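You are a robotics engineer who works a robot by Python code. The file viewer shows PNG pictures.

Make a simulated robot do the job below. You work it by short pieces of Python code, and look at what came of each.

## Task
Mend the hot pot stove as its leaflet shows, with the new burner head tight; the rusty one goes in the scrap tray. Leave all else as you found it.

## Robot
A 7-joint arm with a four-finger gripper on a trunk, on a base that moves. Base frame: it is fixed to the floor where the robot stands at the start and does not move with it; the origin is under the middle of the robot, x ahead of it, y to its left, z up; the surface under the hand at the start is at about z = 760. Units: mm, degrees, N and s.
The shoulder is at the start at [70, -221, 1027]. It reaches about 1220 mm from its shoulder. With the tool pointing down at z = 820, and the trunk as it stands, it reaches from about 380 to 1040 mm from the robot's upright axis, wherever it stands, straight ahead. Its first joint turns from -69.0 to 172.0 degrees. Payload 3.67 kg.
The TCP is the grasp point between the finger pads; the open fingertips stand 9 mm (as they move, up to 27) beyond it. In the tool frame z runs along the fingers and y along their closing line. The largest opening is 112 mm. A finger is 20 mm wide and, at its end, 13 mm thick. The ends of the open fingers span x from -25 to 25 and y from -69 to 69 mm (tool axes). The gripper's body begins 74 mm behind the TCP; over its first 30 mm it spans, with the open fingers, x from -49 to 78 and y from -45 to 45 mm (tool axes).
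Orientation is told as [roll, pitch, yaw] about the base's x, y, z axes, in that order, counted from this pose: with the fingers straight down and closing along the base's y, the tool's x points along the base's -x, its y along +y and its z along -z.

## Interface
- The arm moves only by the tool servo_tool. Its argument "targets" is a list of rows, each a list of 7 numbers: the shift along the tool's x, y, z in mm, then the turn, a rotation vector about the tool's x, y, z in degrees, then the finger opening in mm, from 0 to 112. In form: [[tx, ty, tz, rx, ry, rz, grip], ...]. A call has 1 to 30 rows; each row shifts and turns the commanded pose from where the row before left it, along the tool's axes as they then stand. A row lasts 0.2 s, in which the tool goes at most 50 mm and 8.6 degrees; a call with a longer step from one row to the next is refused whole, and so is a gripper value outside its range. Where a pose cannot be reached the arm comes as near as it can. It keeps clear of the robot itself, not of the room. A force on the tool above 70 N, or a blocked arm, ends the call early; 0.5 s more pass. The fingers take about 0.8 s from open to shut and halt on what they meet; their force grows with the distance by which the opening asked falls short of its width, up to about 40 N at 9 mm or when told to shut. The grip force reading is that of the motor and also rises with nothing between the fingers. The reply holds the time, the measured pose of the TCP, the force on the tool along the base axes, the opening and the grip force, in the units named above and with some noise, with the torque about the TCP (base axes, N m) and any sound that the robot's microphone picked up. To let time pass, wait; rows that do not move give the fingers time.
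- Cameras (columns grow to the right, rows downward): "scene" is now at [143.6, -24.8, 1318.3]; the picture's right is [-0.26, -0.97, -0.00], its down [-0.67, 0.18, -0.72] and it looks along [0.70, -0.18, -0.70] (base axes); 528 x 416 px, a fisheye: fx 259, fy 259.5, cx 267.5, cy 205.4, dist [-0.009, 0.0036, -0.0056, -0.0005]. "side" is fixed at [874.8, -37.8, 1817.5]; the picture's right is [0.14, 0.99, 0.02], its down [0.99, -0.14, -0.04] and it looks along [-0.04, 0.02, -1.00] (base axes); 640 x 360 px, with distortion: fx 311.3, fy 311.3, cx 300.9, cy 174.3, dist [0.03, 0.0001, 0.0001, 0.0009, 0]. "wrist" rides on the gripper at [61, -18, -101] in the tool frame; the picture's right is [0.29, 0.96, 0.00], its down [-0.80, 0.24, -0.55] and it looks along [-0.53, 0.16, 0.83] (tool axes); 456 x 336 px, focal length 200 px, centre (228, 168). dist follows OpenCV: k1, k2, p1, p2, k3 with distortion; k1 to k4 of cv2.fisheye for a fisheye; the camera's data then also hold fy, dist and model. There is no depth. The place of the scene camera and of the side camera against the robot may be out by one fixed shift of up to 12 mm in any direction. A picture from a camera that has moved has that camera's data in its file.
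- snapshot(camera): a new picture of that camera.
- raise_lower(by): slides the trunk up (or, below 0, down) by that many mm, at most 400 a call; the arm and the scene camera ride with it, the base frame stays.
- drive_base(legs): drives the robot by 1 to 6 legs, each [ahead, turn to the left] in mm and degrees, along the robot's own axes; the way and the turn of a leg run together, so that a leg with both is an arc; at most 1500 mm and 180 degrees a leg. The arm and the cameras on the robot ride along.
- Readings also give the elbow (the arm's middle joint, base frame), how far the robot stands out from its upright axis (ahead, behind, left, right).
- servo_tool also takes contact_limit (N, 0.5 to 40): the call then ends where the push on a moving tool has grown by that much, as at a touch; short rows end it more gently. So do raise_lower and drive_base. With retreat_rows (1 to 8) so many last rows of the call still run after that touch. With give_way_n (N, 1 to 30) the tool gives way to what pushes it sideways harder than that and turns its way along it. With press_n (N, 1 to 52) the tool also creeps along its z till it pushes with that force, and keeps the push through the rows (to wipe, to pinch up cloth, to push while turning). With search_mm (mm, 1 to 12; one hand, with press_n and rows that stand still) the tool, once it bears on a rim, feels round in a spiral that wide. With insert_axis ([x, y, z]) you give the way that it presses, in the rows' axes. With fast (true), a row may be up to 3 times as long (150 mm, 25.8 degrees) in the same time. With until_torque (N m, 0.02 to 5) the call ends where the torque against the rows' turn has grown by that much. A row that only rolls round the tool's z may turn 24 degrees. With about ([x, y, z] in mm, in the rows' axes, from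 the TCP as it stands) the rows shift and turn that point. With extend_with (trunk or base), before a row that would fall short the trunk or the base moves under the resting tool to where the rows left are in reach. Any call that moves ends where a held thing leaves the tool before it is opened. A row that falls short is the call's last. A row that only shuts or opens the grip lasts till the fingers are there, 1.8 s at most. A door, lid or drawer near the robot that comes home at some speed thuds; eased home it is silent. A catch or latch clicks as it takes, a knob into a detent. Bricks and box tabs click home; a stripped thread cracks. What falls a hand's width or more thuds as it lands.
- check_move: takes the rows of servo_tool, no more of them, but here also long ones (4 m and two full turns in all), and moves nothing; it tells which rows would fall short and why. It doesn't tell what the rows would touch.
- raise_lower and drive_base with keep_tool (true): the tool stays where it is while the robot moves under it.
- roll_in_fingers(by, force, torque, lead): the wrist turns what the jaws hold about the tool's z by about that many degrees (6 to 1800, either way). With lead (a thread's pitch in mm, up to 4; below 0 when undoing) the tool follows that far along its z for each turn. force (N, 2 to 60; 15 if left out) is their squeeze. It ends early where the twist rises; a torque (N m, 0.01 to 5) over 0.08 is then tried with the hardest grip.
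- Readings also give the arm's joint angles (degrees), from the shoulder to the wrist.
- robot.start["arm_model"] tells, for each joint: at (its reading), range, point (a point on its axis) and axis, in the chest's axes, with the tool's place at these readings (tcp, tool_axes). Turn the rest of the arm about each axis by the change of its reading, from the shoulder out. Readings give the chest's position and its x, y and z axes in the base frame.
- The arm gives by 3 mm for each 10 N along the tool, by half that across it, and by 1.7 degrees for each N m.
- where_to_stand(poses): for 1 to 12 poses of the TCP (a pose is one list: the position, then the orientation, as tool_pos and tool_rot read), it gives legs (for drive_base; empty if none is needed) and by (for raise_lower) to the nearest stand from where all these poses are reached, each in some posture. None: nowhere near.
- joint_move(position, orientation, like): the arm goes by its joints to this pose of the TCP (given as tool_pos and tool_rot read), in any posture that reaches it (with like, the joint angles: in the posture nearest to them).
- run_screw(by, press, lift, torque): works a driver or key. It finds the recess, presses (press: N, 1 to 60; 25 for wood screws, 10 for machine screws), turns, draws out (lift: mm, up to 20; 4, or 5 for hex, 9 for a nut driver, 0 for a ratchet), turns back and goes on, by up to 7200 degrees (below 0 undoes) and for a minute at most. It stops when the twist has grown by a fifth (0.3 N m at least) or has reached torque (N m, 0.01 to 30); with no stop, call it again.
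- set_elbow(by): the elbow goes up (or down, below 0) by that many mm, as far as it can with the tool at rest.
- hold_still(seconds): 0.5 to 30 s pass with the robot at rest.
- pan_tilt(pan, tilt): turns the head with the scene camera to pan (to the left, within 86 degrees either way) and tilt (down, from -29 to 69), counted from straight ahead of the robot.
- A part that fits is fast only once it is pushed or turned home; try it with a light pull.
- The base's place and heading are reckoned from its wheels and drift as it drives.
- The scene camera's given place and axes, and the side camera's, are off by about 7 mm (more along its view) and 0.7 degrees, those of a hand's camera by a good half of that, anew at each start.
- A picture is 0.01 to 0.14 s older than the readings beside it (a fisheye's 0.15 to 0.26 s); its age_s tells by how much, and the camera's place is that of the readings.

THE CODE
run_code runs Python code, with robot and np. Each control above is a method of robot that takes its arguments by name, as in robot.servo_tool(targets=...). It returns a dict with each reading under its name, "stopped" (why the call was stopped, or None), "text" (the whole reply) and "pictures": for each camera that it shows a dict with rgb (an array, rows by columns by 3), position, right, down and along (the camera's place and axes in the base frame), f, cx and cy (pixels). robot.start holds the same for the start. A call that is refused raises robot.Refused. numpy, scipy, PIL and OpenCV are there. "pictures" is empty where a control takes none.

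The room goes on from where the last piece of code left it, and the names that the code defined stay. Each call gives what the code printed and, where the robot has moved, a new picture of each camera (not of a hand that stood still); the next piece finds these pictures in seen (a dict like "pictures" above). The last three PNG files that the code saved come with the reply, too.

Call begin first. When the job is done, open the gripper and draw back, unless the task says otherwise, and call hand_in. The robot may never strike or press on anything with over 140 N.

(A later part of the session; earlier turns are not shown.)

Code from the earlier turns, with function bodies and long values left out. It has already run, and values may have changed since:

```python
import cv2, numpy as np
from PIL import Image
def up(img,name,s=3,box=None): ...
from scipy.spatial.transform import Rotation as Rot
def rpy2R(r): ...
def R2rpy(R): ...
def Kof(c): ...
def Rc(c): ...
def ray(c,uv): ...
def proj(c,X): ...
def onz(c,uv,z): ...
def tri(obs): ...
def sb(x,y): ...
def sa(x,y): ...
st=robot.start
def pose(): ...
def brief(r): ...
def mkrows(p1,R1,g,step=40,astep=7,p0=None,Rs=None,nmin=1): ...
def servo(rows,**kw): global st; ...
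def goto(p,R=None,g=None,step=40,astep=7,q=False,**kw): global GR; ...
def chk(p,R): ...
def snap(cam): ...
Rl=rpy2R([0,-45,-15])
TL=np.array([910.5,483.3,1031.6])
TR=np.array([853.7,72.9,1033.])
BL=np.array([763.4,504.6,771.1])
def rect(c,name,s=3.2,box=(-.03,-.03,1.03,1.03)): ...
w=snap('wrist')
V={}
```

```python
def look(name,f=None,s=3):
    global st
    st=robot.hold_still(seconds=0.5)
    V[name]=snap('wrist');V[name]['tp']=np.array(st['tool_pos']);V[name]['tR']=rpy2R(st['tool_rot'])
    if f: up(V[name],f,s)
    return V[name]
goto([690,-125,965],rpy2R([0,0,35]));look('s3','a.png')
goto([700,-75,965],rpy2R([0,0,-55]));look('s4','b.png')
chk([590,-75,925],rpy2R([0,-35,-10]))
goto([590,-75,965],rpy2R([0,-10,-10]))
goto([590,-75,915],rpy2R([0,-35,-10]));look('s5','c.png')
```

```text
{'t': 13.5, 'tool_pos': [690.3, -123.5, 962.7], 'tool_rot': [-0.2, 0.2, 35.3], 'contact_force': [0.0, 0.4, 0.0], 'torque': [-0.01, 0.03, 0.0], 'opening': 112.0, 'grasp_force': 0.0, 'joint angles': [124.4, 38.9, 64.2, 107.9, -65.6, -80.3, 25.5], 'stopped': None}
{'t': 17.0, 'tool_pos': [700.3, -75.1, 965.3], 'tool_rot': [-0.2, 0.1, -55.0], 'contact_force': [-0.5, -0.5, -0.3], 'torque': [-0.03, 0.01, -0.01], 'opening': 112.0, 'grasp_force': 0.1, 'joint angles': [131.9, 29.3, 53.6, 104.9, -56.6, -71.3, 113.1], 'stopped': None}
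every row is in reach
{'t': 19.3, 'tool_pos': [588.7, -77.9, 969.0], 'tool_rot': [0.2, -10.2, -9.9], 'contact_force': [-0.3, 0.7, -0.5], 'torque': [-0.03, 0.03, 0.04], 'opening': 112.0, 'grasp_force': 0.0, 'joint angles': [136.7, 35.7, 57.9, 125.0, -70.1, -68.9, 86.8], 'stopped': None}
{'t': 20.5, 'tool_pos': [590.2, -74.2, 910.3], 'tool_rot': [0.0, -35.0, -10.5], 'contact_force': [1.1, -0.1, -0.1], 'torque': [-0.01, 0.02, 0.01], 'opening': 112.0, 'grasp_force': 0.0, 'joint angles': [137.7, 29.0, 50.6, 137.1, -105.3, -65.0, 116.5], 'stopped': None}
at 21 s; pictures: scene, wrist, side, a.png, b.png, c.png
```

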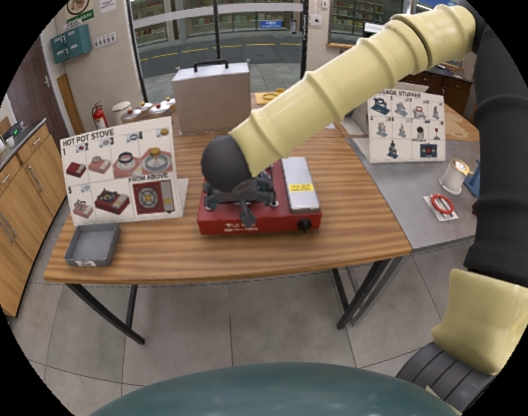

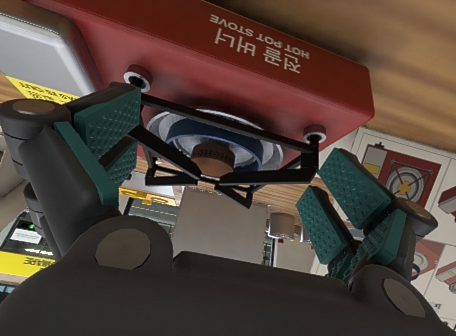

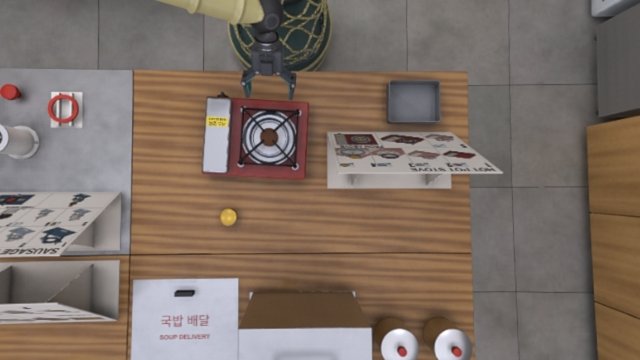

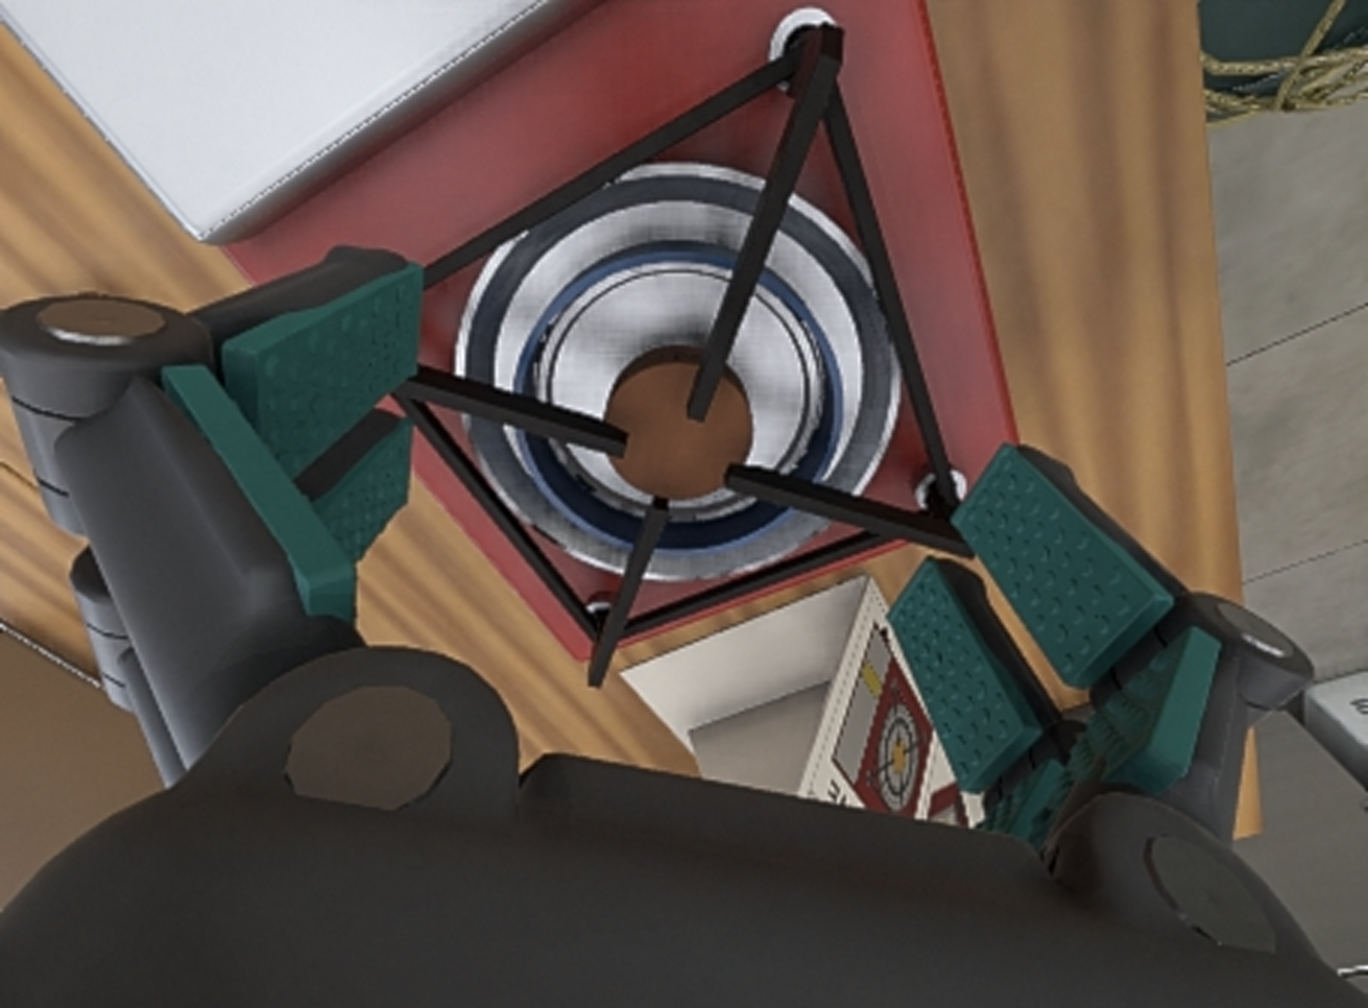

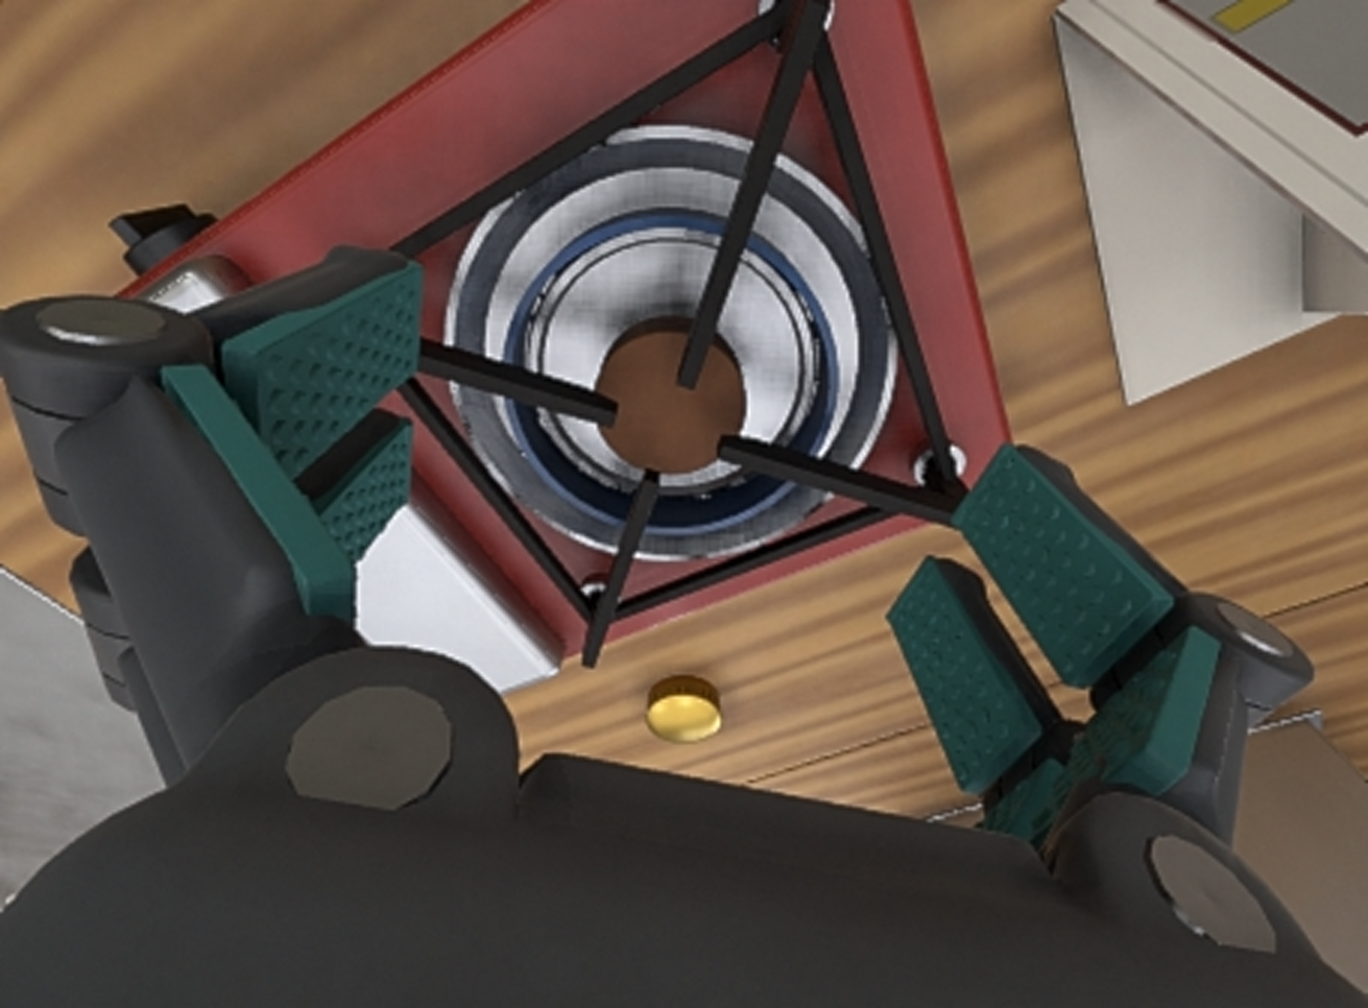

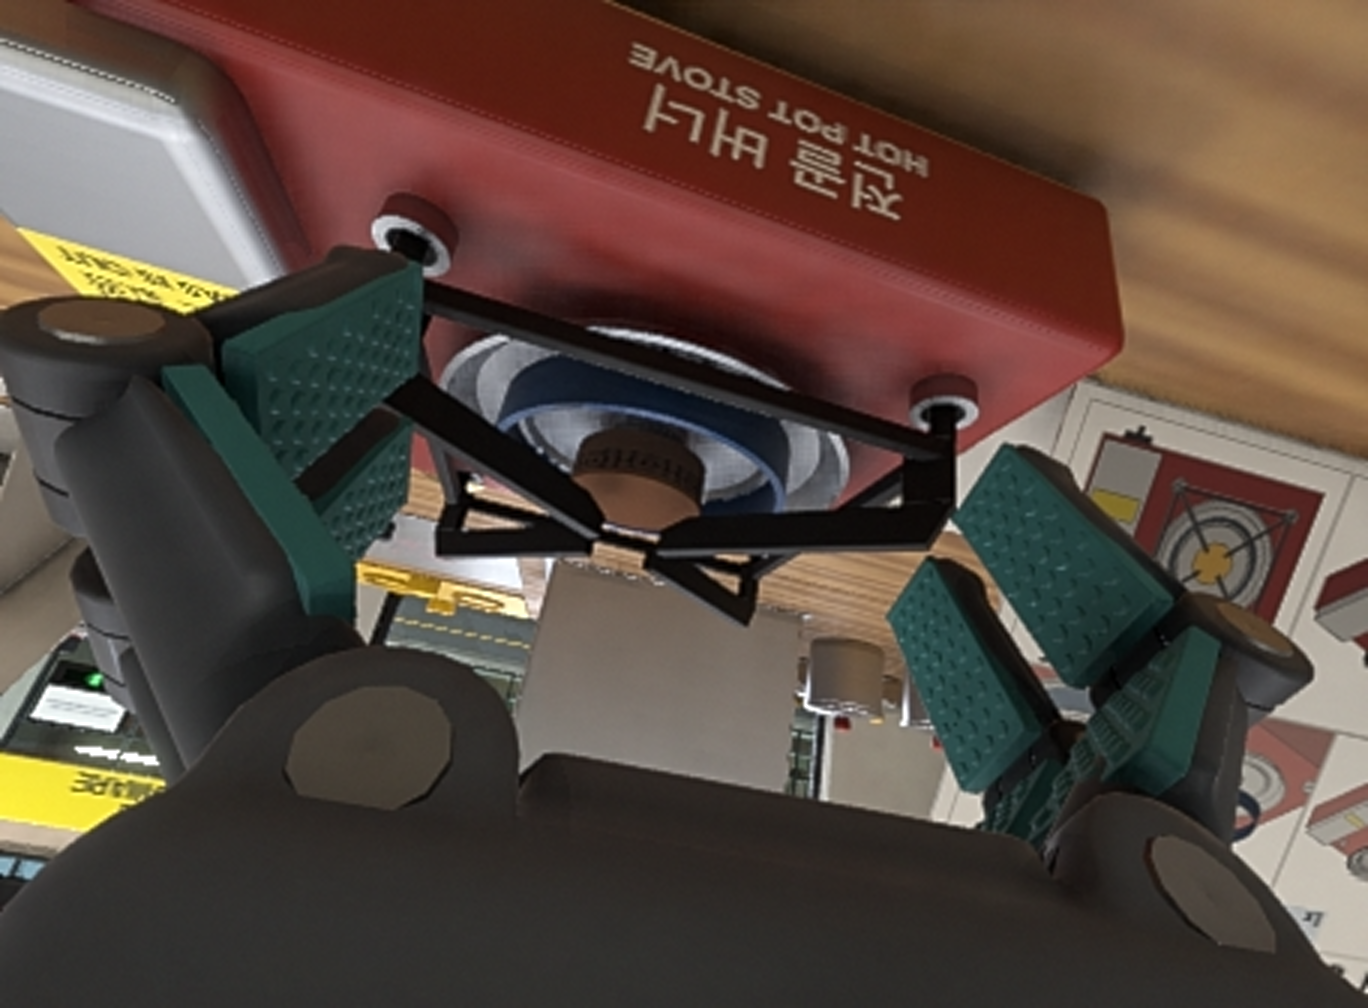

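```python
from scipy.optimize import least_squares
def u3(x,y,s=3): return ((x+.5)/s-.5,(y+.5)/s-.5)
O={'s1':dict(sFR=(516,135),sFL=(908,275),sBR=(447,517),h=(662,419),oFR=(493,120),oFL=(946,290),oBR=(424,560),oBL=(779,645),tFR=(643,395),tFL=(708,414),tBR=(623,459),tBL=(688,476)),
's2':dict(sFR=(469,130),sFL=(958,308),sBR=(446,517),sBL=(765,597),h=(653,463),oFR=(428,205),oFL=(985,395),oBR=(420,583),oBL=(768,665),tFR=(622,470),tFL=(697,488),tBR=(607,524),tBL=(673,540)),
's3':dict(sFR=(803,42),sFL=(940,490),tFR=(696,417),tBR=(624,452),tFL=(729,482),tBL=(660,508),oFR=(828,60),oBL=(595,686),h=(679,430)),
's4':dict(sBL=(939,465),tFL=(686,386),tFR=(613,420),tBL=(722,452),tBR=(652,480),oBR=(590,665),h=(671,402)),
's5':dict(sFR=(411,242),sFL=(944,408),tFR=(596,538),tFL=(657,556),oFL=(935,545),oBL=(748,624),oBR=(440,553))}
names=sorted({n for v in O.values() for n in v})
X0={}
for n in names:
    X0[n],e=tri([(V[k],u3(*O[k][n])) for k in O if n in O[k]]);print(n,X0[n],e)
def corr(c,d):
    c2=dict(c);R=Rc(c);c2['position']=c['position']+R@d[:3];R2=R@Rot.from_rotvec(np.radians(d[3:6])).as_matrix()
    c2['right'],c2['down'],c2['along']=R2.T;return c2
def res(x):
    r=[];d=x[:6];X=x[6:].reshape(-1,3)
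    for k in O:
        c=corr(V[k],d)
        for n,uv in O[k].items(): r+=list((proj(c,X[names.index(n)])[0]-u3(*uv))/0.7)
    return np.r_[r,d[:3]/2.5,d[3:]/0.3]
s=least_squares(res,np.r_[np.zeros(6),np.concatenate([X0[n] for n in names])],loss='soft_l1')
np.set_printoptions(precision=2)
D=s.x[:6];print(D,np.sqrt(np.mean(s.fun**2)));print(np.sqrt(np.diag(np.linalg.inv(s.jac.T@s.jac)))[:9])
XS={n:s.x[6+3*i:9+3*i] for i,n in enumerate(names)}
for n in names: print(n,XS[n])
```

```text
h [716.9 -96.4 862.6] [0.7, 0.9, 1.4, 2.1]
oBL [813.2 -31.7 888.4] [1.3, 0.5, 1.4, 0.4]
oBR [ 782.9 -194.8  885.8] [1.9, 1.1, 2.6, 1.9]
oFL [651.3   0.9 889.4] [0.6, 0.8, 0.4]
oFR [ 618.2 -160.2  889.1] [2.0, 1.0, 1.4]
sBL [820.9 -29.6 840.3] [0.3, 0.3]
sBR [ 779.4 -195.5  846.5] [0.2, 0.2]
sFL [648.1   4.2 841.7] [1.0, 1.4, 1.8, 1.8]
sFR [ 613.8 -164.2  840.6] [1.2, 1.2, 1.3, 1.0]
tBL [732.8 -85.7 888.6] [1.1, 0.5, 0.9, 2.3]
tBR [ 727.2 -111.5  889.4] [0.8, 0.4, 0.6, 1.4]
tFL [705.7 -81.1 890.3] [1.2, 2.7, 0.5, 2.9, 3.0]
tFR [ 700.8 -106.9  889.4] [1.1, 1.4, 0.8, 2.6, 1.2]
[-2.   -0.   -4.07 -0.42  0.19 -0.38] 1.2400085940674561
[1.16 1.77 4.21 0.34 0.28 0.45 1.11 0.68 2.32]
h [717.2  -97.67 865.22]
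oBL [814.65 -31.3  891.05]
oBR [ 783.34 -195.56  889.38]
oFL [650.88   0.78 890.41]
oFR [ 619.42 -163.06  889.1 ]
sBL [818.53 -29.95 845.61]
sBR [ 781.77 -197.46  848.73]
sFL [647.6    4.01 841.89]
sFR [ 614.66 -167.13  841.45]
tBL [733.15 -86.69 891.17]
tBR [ 727.58 -112.78  892.23]
tFL [706.36 -81.67 892.71]
tFR [ 701.05 -108.15  892.08]
at 21 s; pictures: none, as the robot has not moved
```

```python
goto([600,-90,990],rpy2R([0,-10,-10]))
goto([720,-110,990],rpy2R([0,0,-10]))
F={}
for g in [112,85,56,30,6]:
    GR=g;servo([[0,0,0,0,0,0,g]]*2);F[g]=look('f%d'%g);print(g,st['opening'])
Image.fromarray(np.hstack([cv2.resize(F[g]['rgb'][40:280,60:400],None,fx=2.5,fy=2.5,interpolation=cv2.INTER_CUBIC) for g in [85,56]])).save('a.png')
Image.fromarray(np.hstack([cv2.resize(F[g]['rgb'][40:280,60:400],None,fx=2.5,fy=2.5,interpolation=cv2.INTER_CUBIC) for g in [30,6]])).save('b.png')
def tcam(c):
    c2=dict(c);c2['position']=c['tR'].T@(c['position']-c['tp'])
    for k in ['right','down','along']: c2[k]=c['tR'].T@c[k]
    return c2
for g in F: 
    t=tcam(F[g]);print(t['position'],t['right'],t['along'])
T=tcam(F[112])
pts=[[25,-56,9],[5,-56,9],[-5,-56,9],[-25,-56,9],[25,56,9],[5,56,9],[-5,56,9],[-25,56,9]]
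print((proj(T,pts)+.5)*3-.5);print((proj(corr(T,D),pts)+.5)*3-.5)
```

```text
{'t': 22.2, 'tool_pos': [602.5, -87.0, 992.3], 'tool_rot': [-0.1, -9.8, -9.8], 'contact_force': [0.0, -0.7, -0.2], 'torque': [0.01, 0.0, -0.03], 'opening': 112.0, 'grasp_force': 0.0, 'joint angles': [138.8, 35.9, 56.8, 122.4, -66.9, -69.9, 82.4], 'stopped': None}
{'t': 23.2, 'tool_pos': [720.2, -111.3, 990.3], 'tool_rot': [0.2, 0.5, -10.0], 'contact_force': [-0.6, -0.3, -0.9], 'torque': [0.01, -0.02, 0.01], 'opening': 112.0, 'grasp_force': 0.0, 'joint angles': [130.0, 33.5, 57.2, 102.2, -58.6, -76.7, 65.4], 'stopped': None}
112 112.0
85 84.9
56 55.7
30 30.1
6 5.7
[  60.61  -18.87 -101.29] [0.29 0.96 0.  ] [-0.53  0.16  0.83]
[  61.24  -18.17 -101.29] [ 0.29  0.96 -0.  ] [-0.53  0.16  0.83]
[  59.93  -18.1  -100.63] [ 0.29  0.96 -0.  ] [-0.53  0.16  0.83]
[  60.05  -18.99 -101.11] [ 0.29  0.96 -0.  ] [-0.53  0.16  0.83]
[  60.04  -18.91 -101.14] [ 0.29  0.96 -0.  ] [-0.53  0.16  0.83]
[[423.01 266.88]
 [417.17 371.62]
 [414.64 417.09]
 [410.18 497.  ]
 [985.57 432.89]
 [935.72 510.39]
 [913.65 544.68]
 [874.24 605.96]]
[[442.34 268.8 ]
 [434.45 369.72]
 [431.02 413.67]
 [424.97 491.12]
 [983.62 432.82]
 [934.64 507.46]
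 [912.91 540.59]
 [873.98 599.91]]
at 30 s; pictures: scene, wrist, side, a.png, b.png
```

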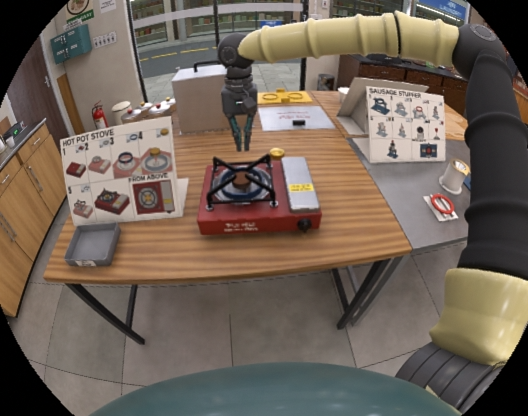

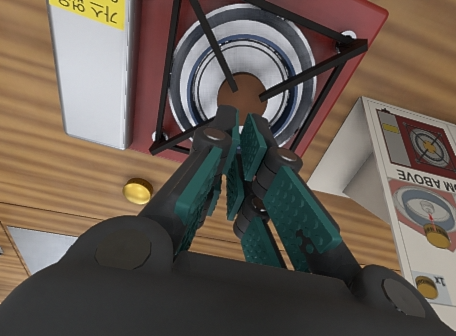

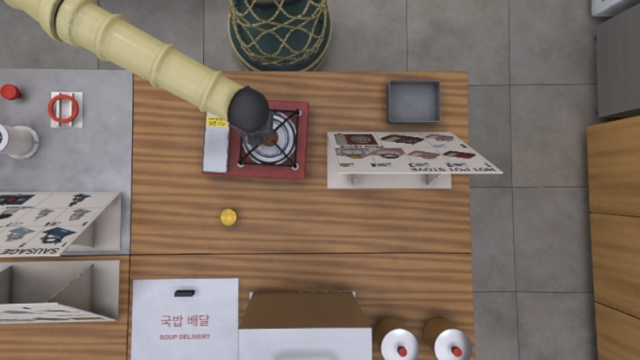

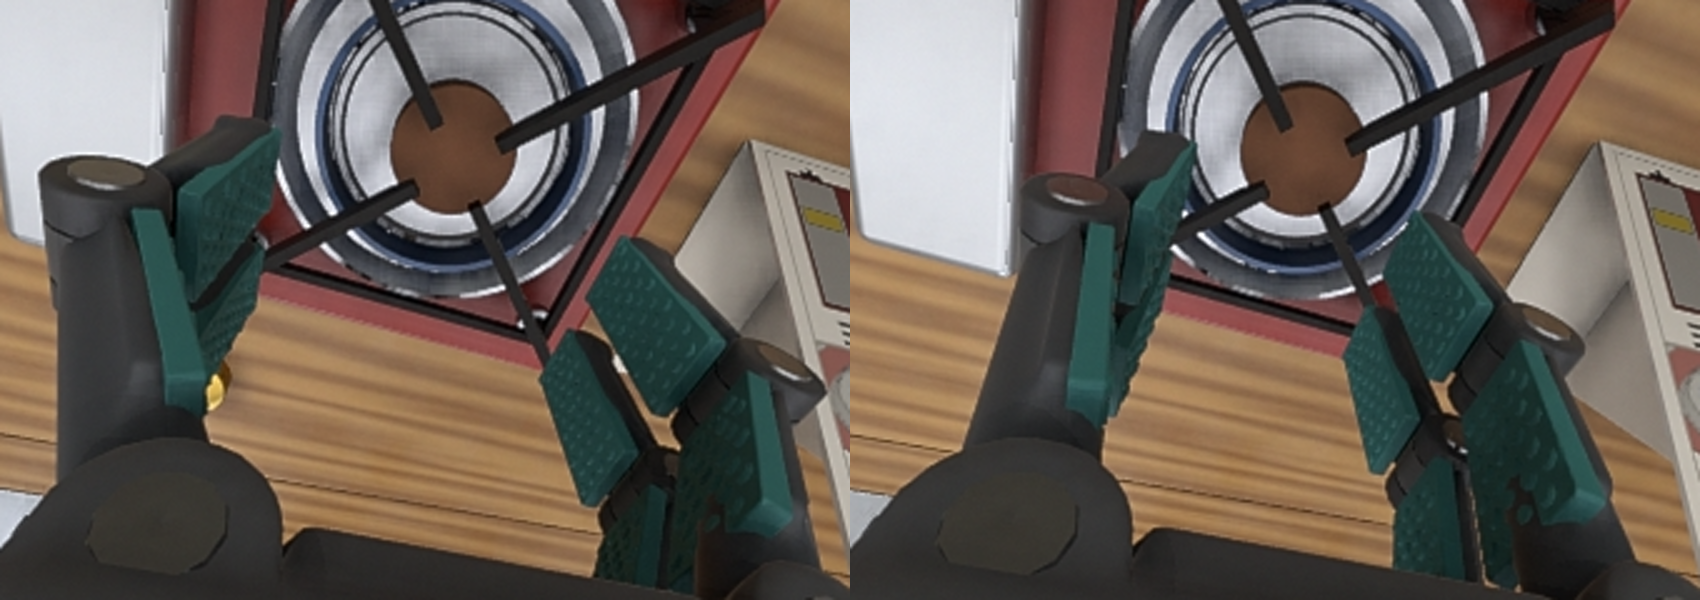

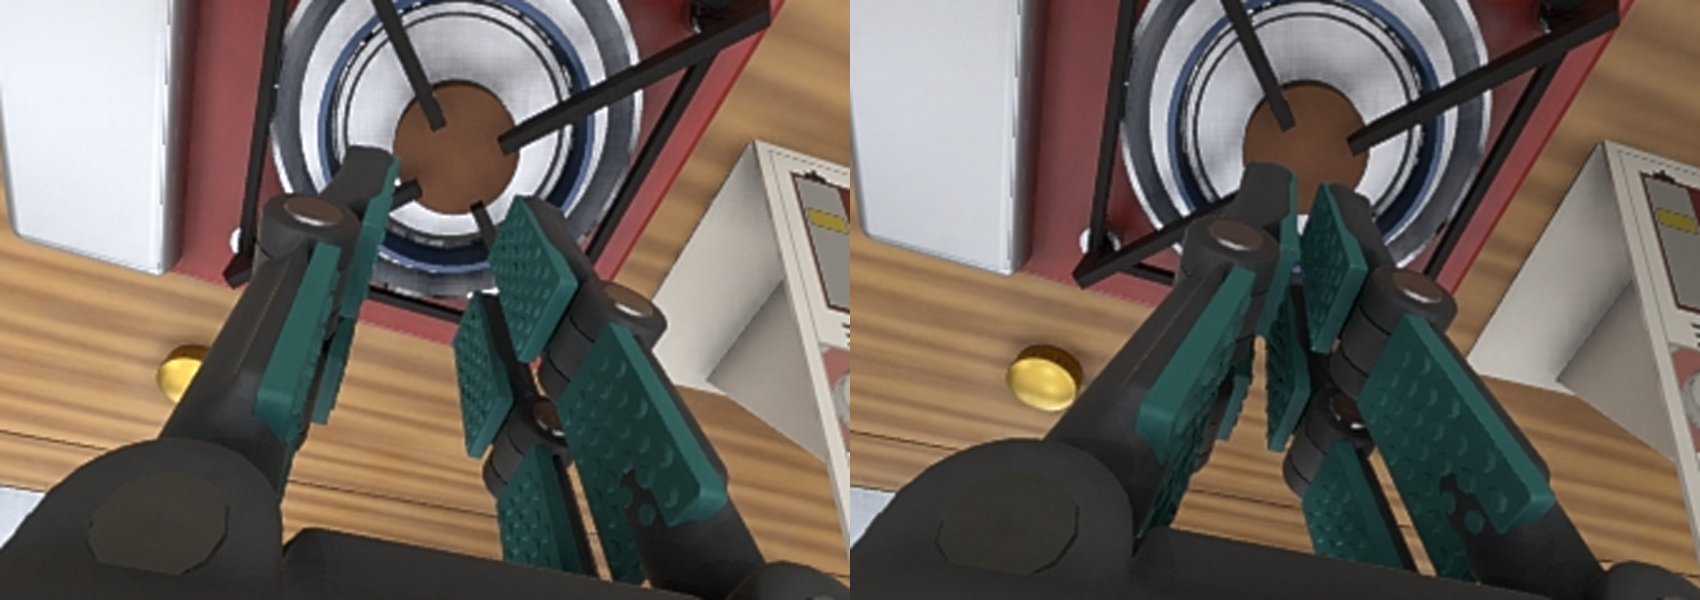

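```python
def uc(x,y): return (60+(x+.5)/2.5-.5,40+(y+.5)/2.5-.5)
def onx(c,uv,x):
    o,d=ray(c,uv);return o+d*(x-o[0])/d[0]
T=dict(T);T['position']=np.array([60.4,-18.6,-101.1])
for g,L,Rr in [(112,u3(419,265),[u3(1005,446),u3(953,520),u3(931,558),u3(888,615)]),(85,uc(281,131),[uc(624,237),uc(587,297),uc(569,331),uc(540,378)]),(56,uc(346,143),[uc(566,212),uc(533,272),uc(518,305),uc(492,353)]),(30,uc(399,159),[uc(523,197),uc(491,258),uc(478,294),uc(453,342)]),(6,uc(447,176),[uc(476,185),uc(452,250),uc(441,285),uc(416,337)])]:
    print(g,onx(T,L,25),[onx(T,p,x) for p,x in zip(Rr,[25,5,-5,-25])])
CS=np.array([717,-97.5]);YS=34.1
u=-np.array([np.cos(np.radians(YS)),np.sin(np.radians(YS))])
gp=CS+52*u
goto([*gp,935],[0,0,YS],g=30);look('g1','a.png')
```

```text
112 [ 25.   -56.32   8.91] [array([25.  , 58.11,  4.13]), array([ 5.  , 59.32,  6.44]), array([-5.  , 59.05,  5.04]), array([-25.  ,  59.16,   6.67])]
85 [ 25.   -41.51  18.61] [array([25.  , 45.74, 15.98]), array([ 5.  , 46.52, 18.8 ]), array([-5.  , 44.94, 15.29]), array([-25.  ,  45.52,  17.64])]
56 [ 25.   -27.05  24.55] [array([25.  , 31.31, 22.33]), array([ 5.  , 31.51, 25.47]), array([-5.  , 30.61, 22.61]), array([-25.  ,  30.55,  24.7 ])]
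30 [ 25.   -13.63  24.56] [array([25.  , 19.59, 24.09]), array([ 5.  , 18.88, 27.06]), array([-5.  , 18.23, 22.86]), array([-25.  ,  17.59,  25.47])]
6 [25.   -1.16 22.46] [array([25.  ,  6.5 , 22.24]), array([ 5.  ,  7.08, 25.17]), array([-5.  ,  7.03, 22.41]), array([-25.  ,   5.53,  23.29])]
{'t': 31.7, 'tool_pos': [675.0, -127.0, 935.4], 'tool_rot': [0.0, 0.2, 34.4], 'contact_force': [-0.2, -0.2, -0.3], 'torque': [-0.05, -0.03, 0.03], 'opening': 29.8, 'grasp_force': 0.1, 'joint angles': [125.0, 39.4, 61.2, 111.2, -66.5, -76.9, 27.8], 'stopped': None}
at 32 s; pictures: scene, wrist, side, a.png
```

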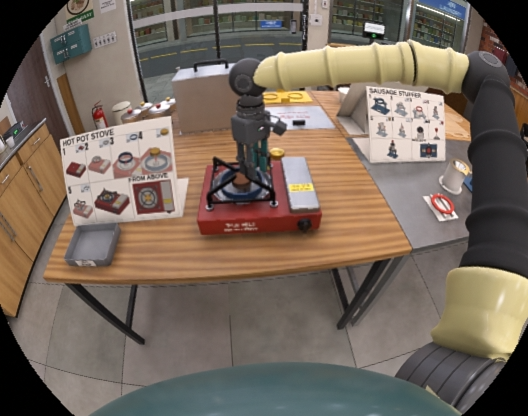

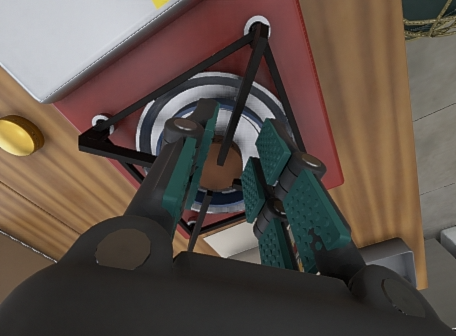

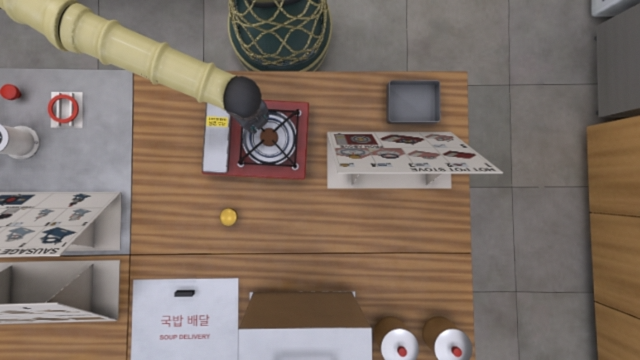

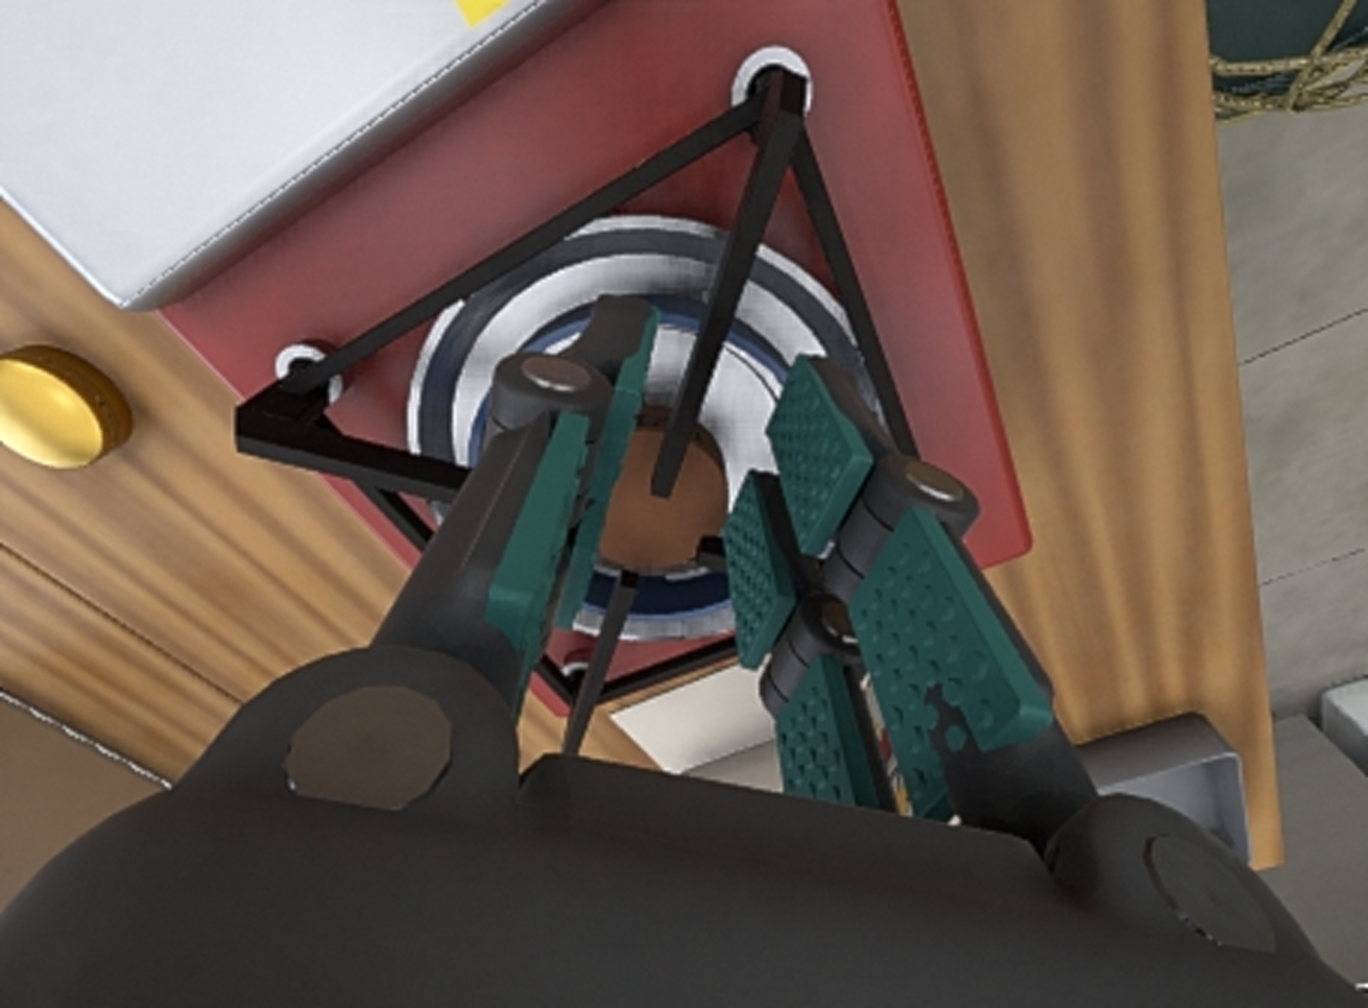

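```python
GR=0;servo([[0,0,0,0,0,0,0]]*2)
r=servo([[0,0,2,0,0,0,0]]*14,contact_limit=3);print(r['text'])
look('g2','a.png');brief(st)
```

```text
t: 36.2
tool_pos: [673.5, -127.8, 913.5]
tool_rot: [0.1, 0.2, 34.3]
contact_force: [-0.7, 0.1, 2.0]
torque: [0.01, -0.02, -0.01]
opening: 0.1
grasp_force: 32.4
joint angles: [124.2, 39.2, 59.7, 111.8, -67.7, -74.8, 28.3]
elbow: [429.7, -525.8, 1247.2]
joints allow a turn about the tool's z of: [210.0, -200.0]
trunk travel left (down, up): [-474.0, 366.0]
robot x, y, heading: [1.0, -0.9, 0.0]
stands out: [735.0, 280.0, 300.0, 618.0]
chest position: [0.7, -0.1, 1025.0]
chest axes: [[1.0, 0.0, -0.0001], [0.0, 1.0, 0.0004], [0.0001, -0.0004, 1.0]]
head pan, tilt: [-14.8, 44.0]
stopped in row 14: the force on the tool changed by as much as was asked; the commanded pose now lies on the row's line, as far along as the tool got
{'t': 36.8, 'tool_pos': [673.7, -126.9, 912.6], 'tool_rot': [0.1, 0.2, 34.3], 'contact_force': [0.8, 0.2, 1.1], 'torque': [0.03, 0.04, -0.01], 'opening': 0.1, 'grasp_force': 32.6, 'joint angles': [124.2, 39.1, 59.7, 111.9, -67.7, -74.8, 28.5], 'stopped': None}
at 37 s; pictures: scene, wrist, side, a.png
```

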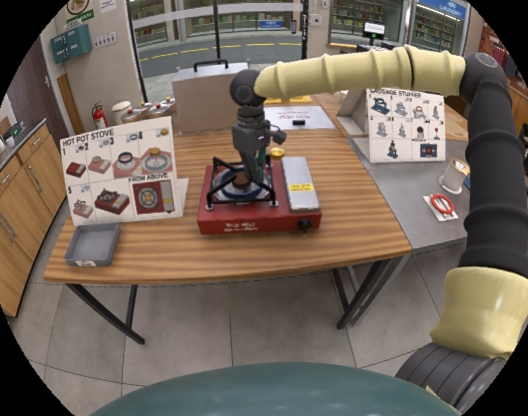

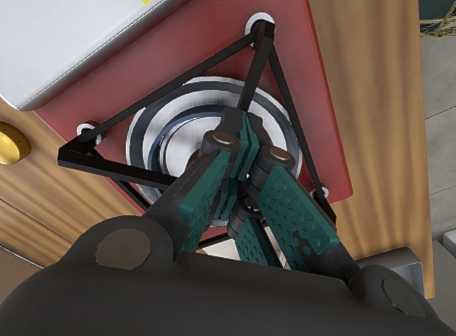

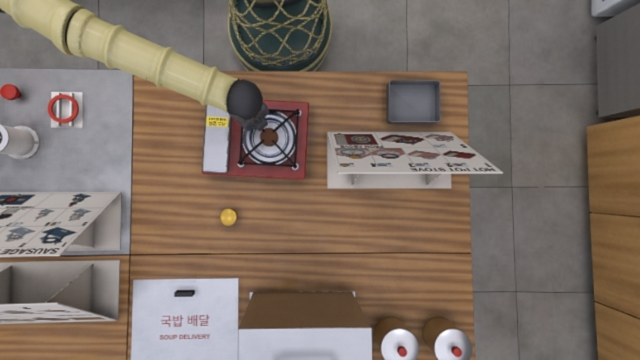

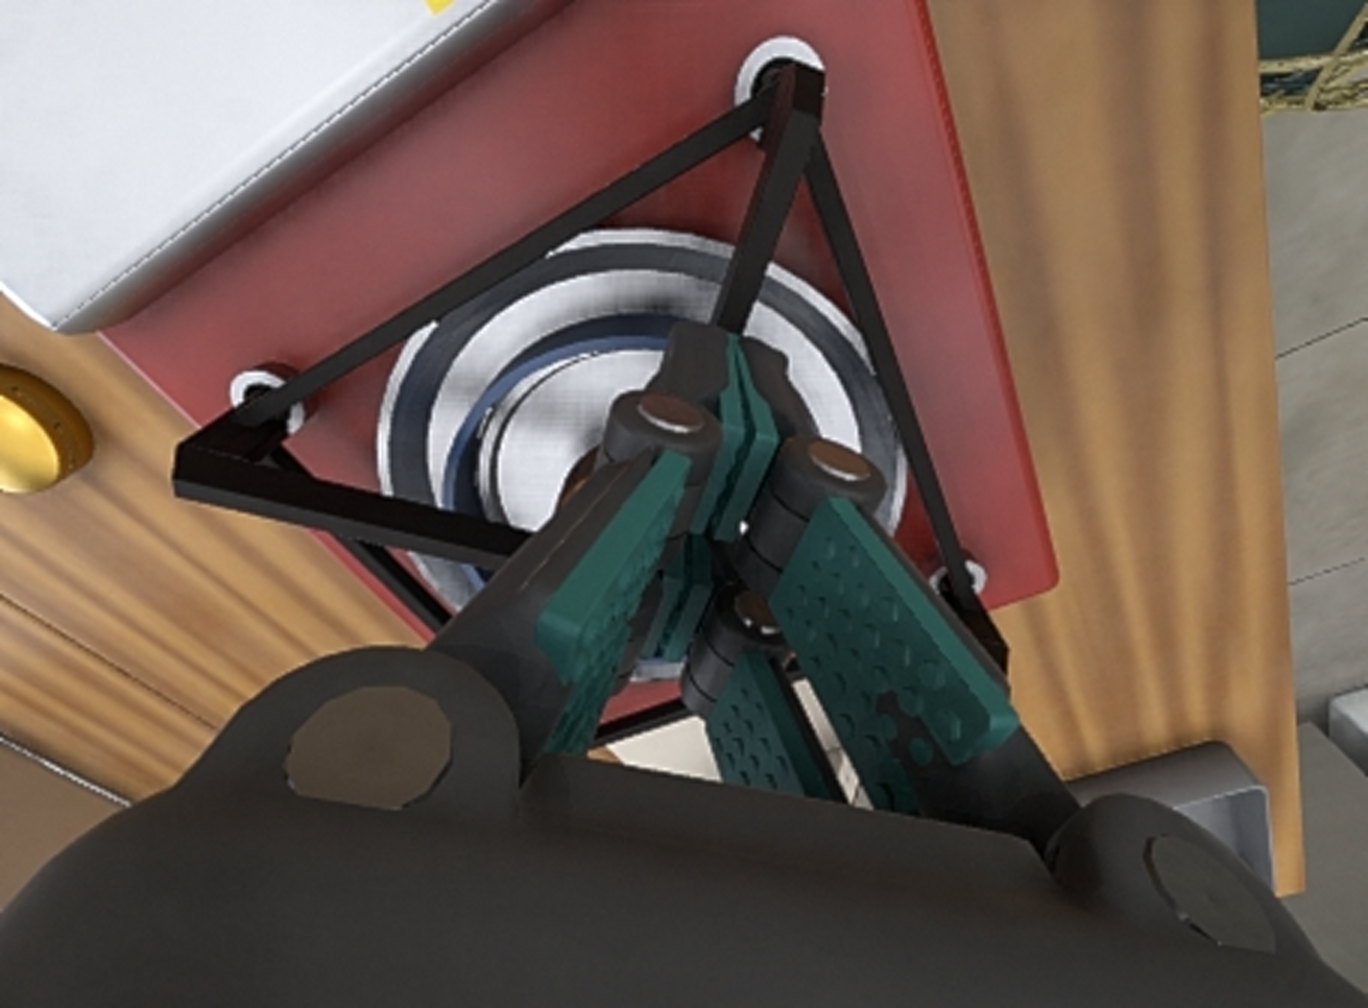

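```python
Rg=rpy2R([0,0,YS])
gp2=np.array([673.6,-127.3,0])+Rg@np.array([0,-1.2,0])
goto([*gp2[:2],922],Rg,g=0,q=True)
servo([[0,0,0,0,0,0,22]]*2);GR=22
goto([*gp2[:2],897],Rg,step=4,contact_limit=4)
look('g3','a.png');brief(st)
servo([[0,0,0,0,0,0,12]]);servo([[0,0,0,0,0,0,0]]*2);GR=0
look('g4','b.png');brief(st)
```

```text
{'t': 40.0, 'tool_pos': [673.3, -127.2, 897.8], 'tool_rot': [-0.1, 0.0, 34.4], 'contact_force': [0.3, 0.4, -0.1], 'torque': [-0.03, 0.01, -0.01], 'opening': 22.0, 'grasp_force': 0.0, 'joint angles': [123.4, 39.2, 59.0, 112.5, -69.1, -73.5, 28.9], 'stopped': None}
{'t': 40.5, 'tool_pos': [673.5, -127.3, 897.4], 'tool_rot': [-0.1, 0.0, 34.4], 'contact_force': [-0.5, 0.6, -0.8], 'torque': [0.03, -0.02, 0.0], 'opening': 22.0, 'grasp_force': 0.1, 'joint angles': [123.4, 39.2, 58.9, 112.5, -69.2, -73.4, 28.9], 'stopped': None}
{'t': 42.4, 'tool_pos': [674.2, -128.5, 897.8], 'tool_rot': [-0.1, 0.0, 34.0], 'contact_force': [-0.6, 0.0, 1.2], 'torque': [-0.31, 0.48, -0.06], 'opening': 6.0, 'grasp_force': 39.1, 'joint angles': [123.4, 39.2, 58.9, 112.5, -69.1, -73.4, 29.1], 'stopped': None}
at 42 s; pictures: scene, wrist, side, a.png, b.png
```

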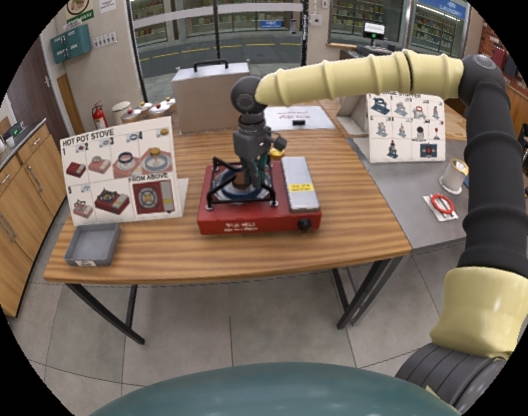

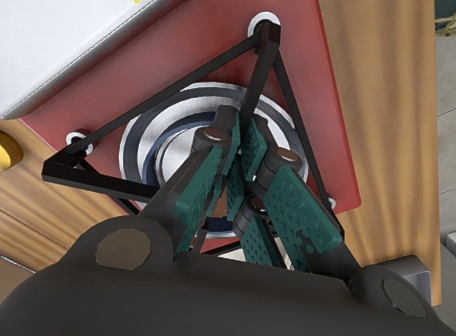

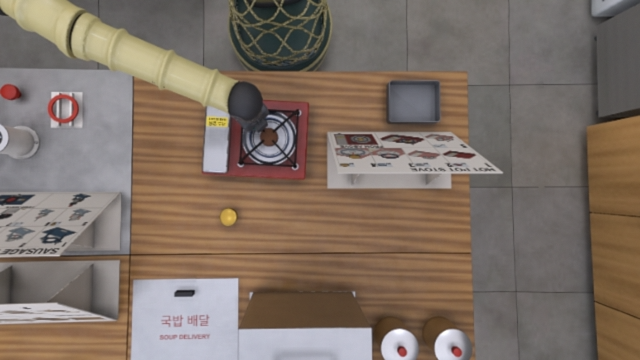

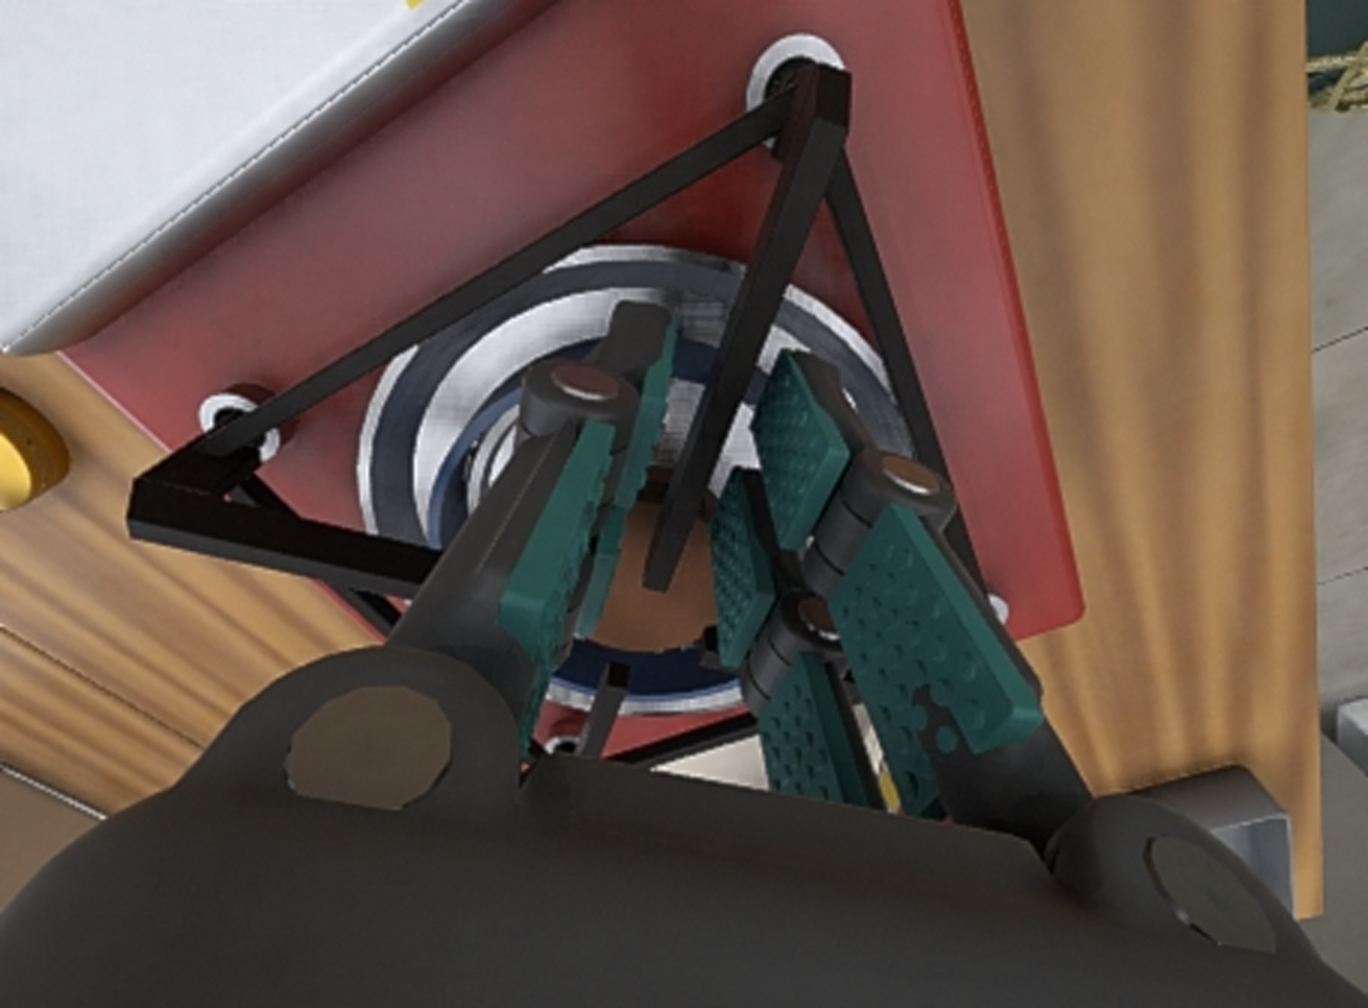

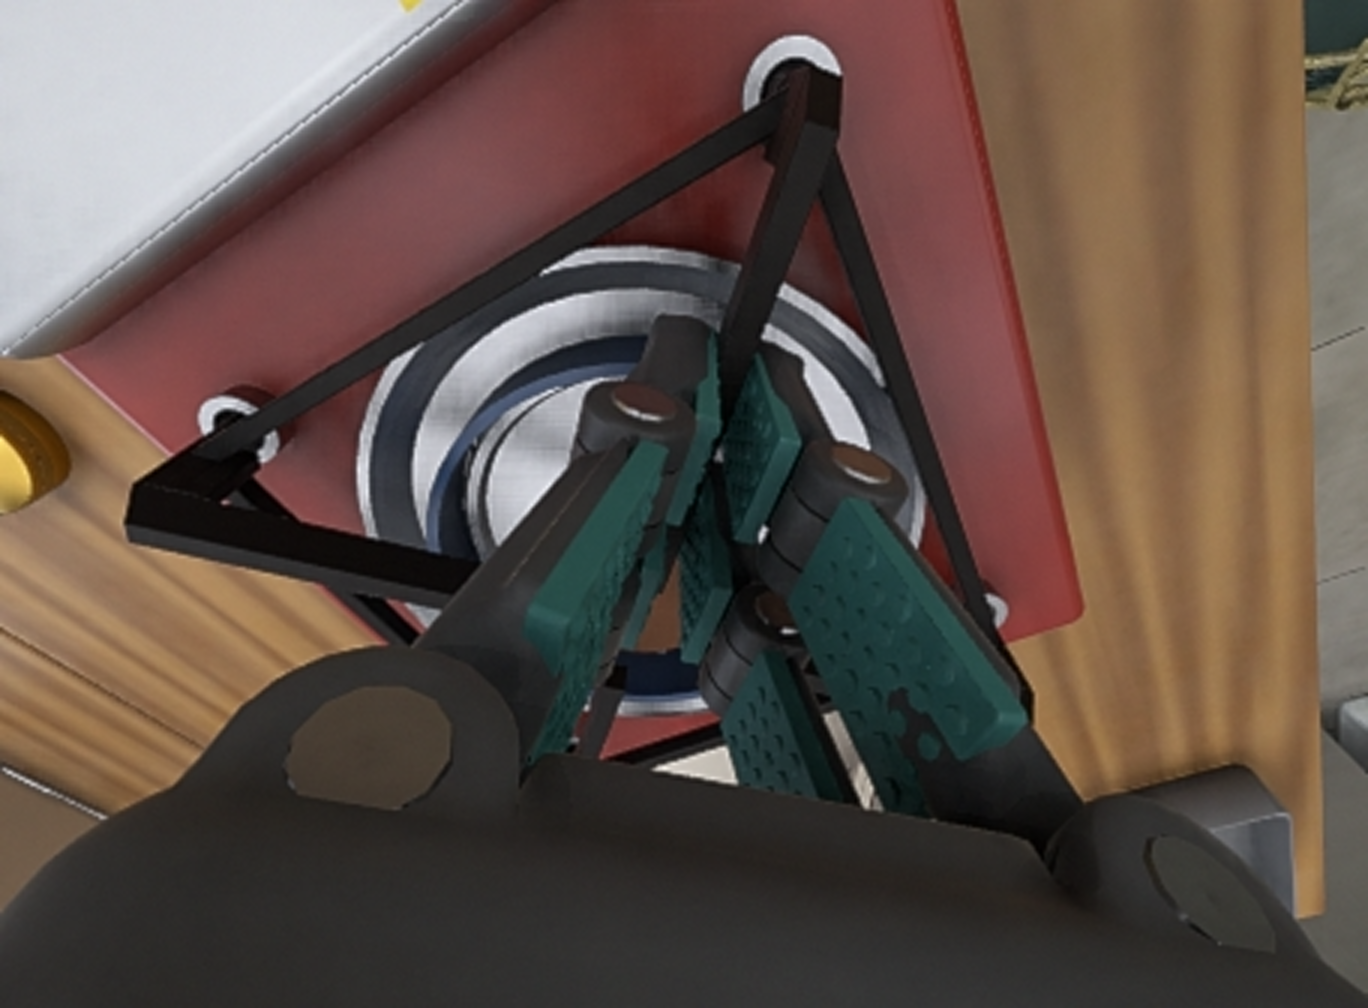

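```python
SEAT=np.array([674.0,-128.2,897.6])
for i in range(3):
    r=servo([[0,0,-1.5,0,0,0,0]]*4,contact_limit=12);brief(r)
    if r['stopped']: break
look('g5','a.png');brief(st)
```

```text
{'t': 43.6, 'tool_pos': [673.7, -129.0, 902.1], 'tool_rot': [0.1, 0.6, 34.4], 'contact_force': [-0.4, 0.5, -4.9], 'torque': [-0.12, 0.28, -0.03], 'opening': 6.0, 'grasp_force': 39.7, 'joint angles': [123.8, 39.1, 59.0, 112.1, -68.2, -74.2, 28.3], 'stopped': None}
{'t': 45.0, 'tool_pos': [673.7, -128.9, 909.1], 'tool_rot': [0.0, 0.4, 34.3], 'contact_force': [0.5, 0.3, -5.8], 'torque': [-0.17, 0.23, 0.01], 'opening': 6.0, 'grasp_force': 39.7, 'joint angles': [124.4, 39.1, 59.1, 112.0, -67.9, -74.4, 28.2], 'stopped': None}
{'t': 46.5, 'tool_pos': [675.4, -129.1, 915.3], 'tool_rot': [0.0, 0.0, 34.3], 'contact_force': [-0.4, -0.1, -4.8], 'torque': [-0.16, 0.25, -0.02], 'opening': 6.0, 'grasp_force': 40.3, 'joint angles': [124.8, 39.1, 59.2, 111.9, -67.5, -74.6, 28.0], 'stopped': None}
{'t': 47.0, 'tool_pos': [675.5, -129.2, 915.2], 'tool_rot': [0.0, 0.0, 34.3], 'contact_force': [0.8, 0.4, -5.7], 'torque': [-0.17, 0.3, 0.01], 'opening': 6.0, 'grasp_force': 39.1, 'joint angles': [124.8, 39.1, 59.2, 111.9, -67.5, -74.6, 28.0], 'stopped': None}
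at 47 s; pictures: scene, wrist, side, a.png
```

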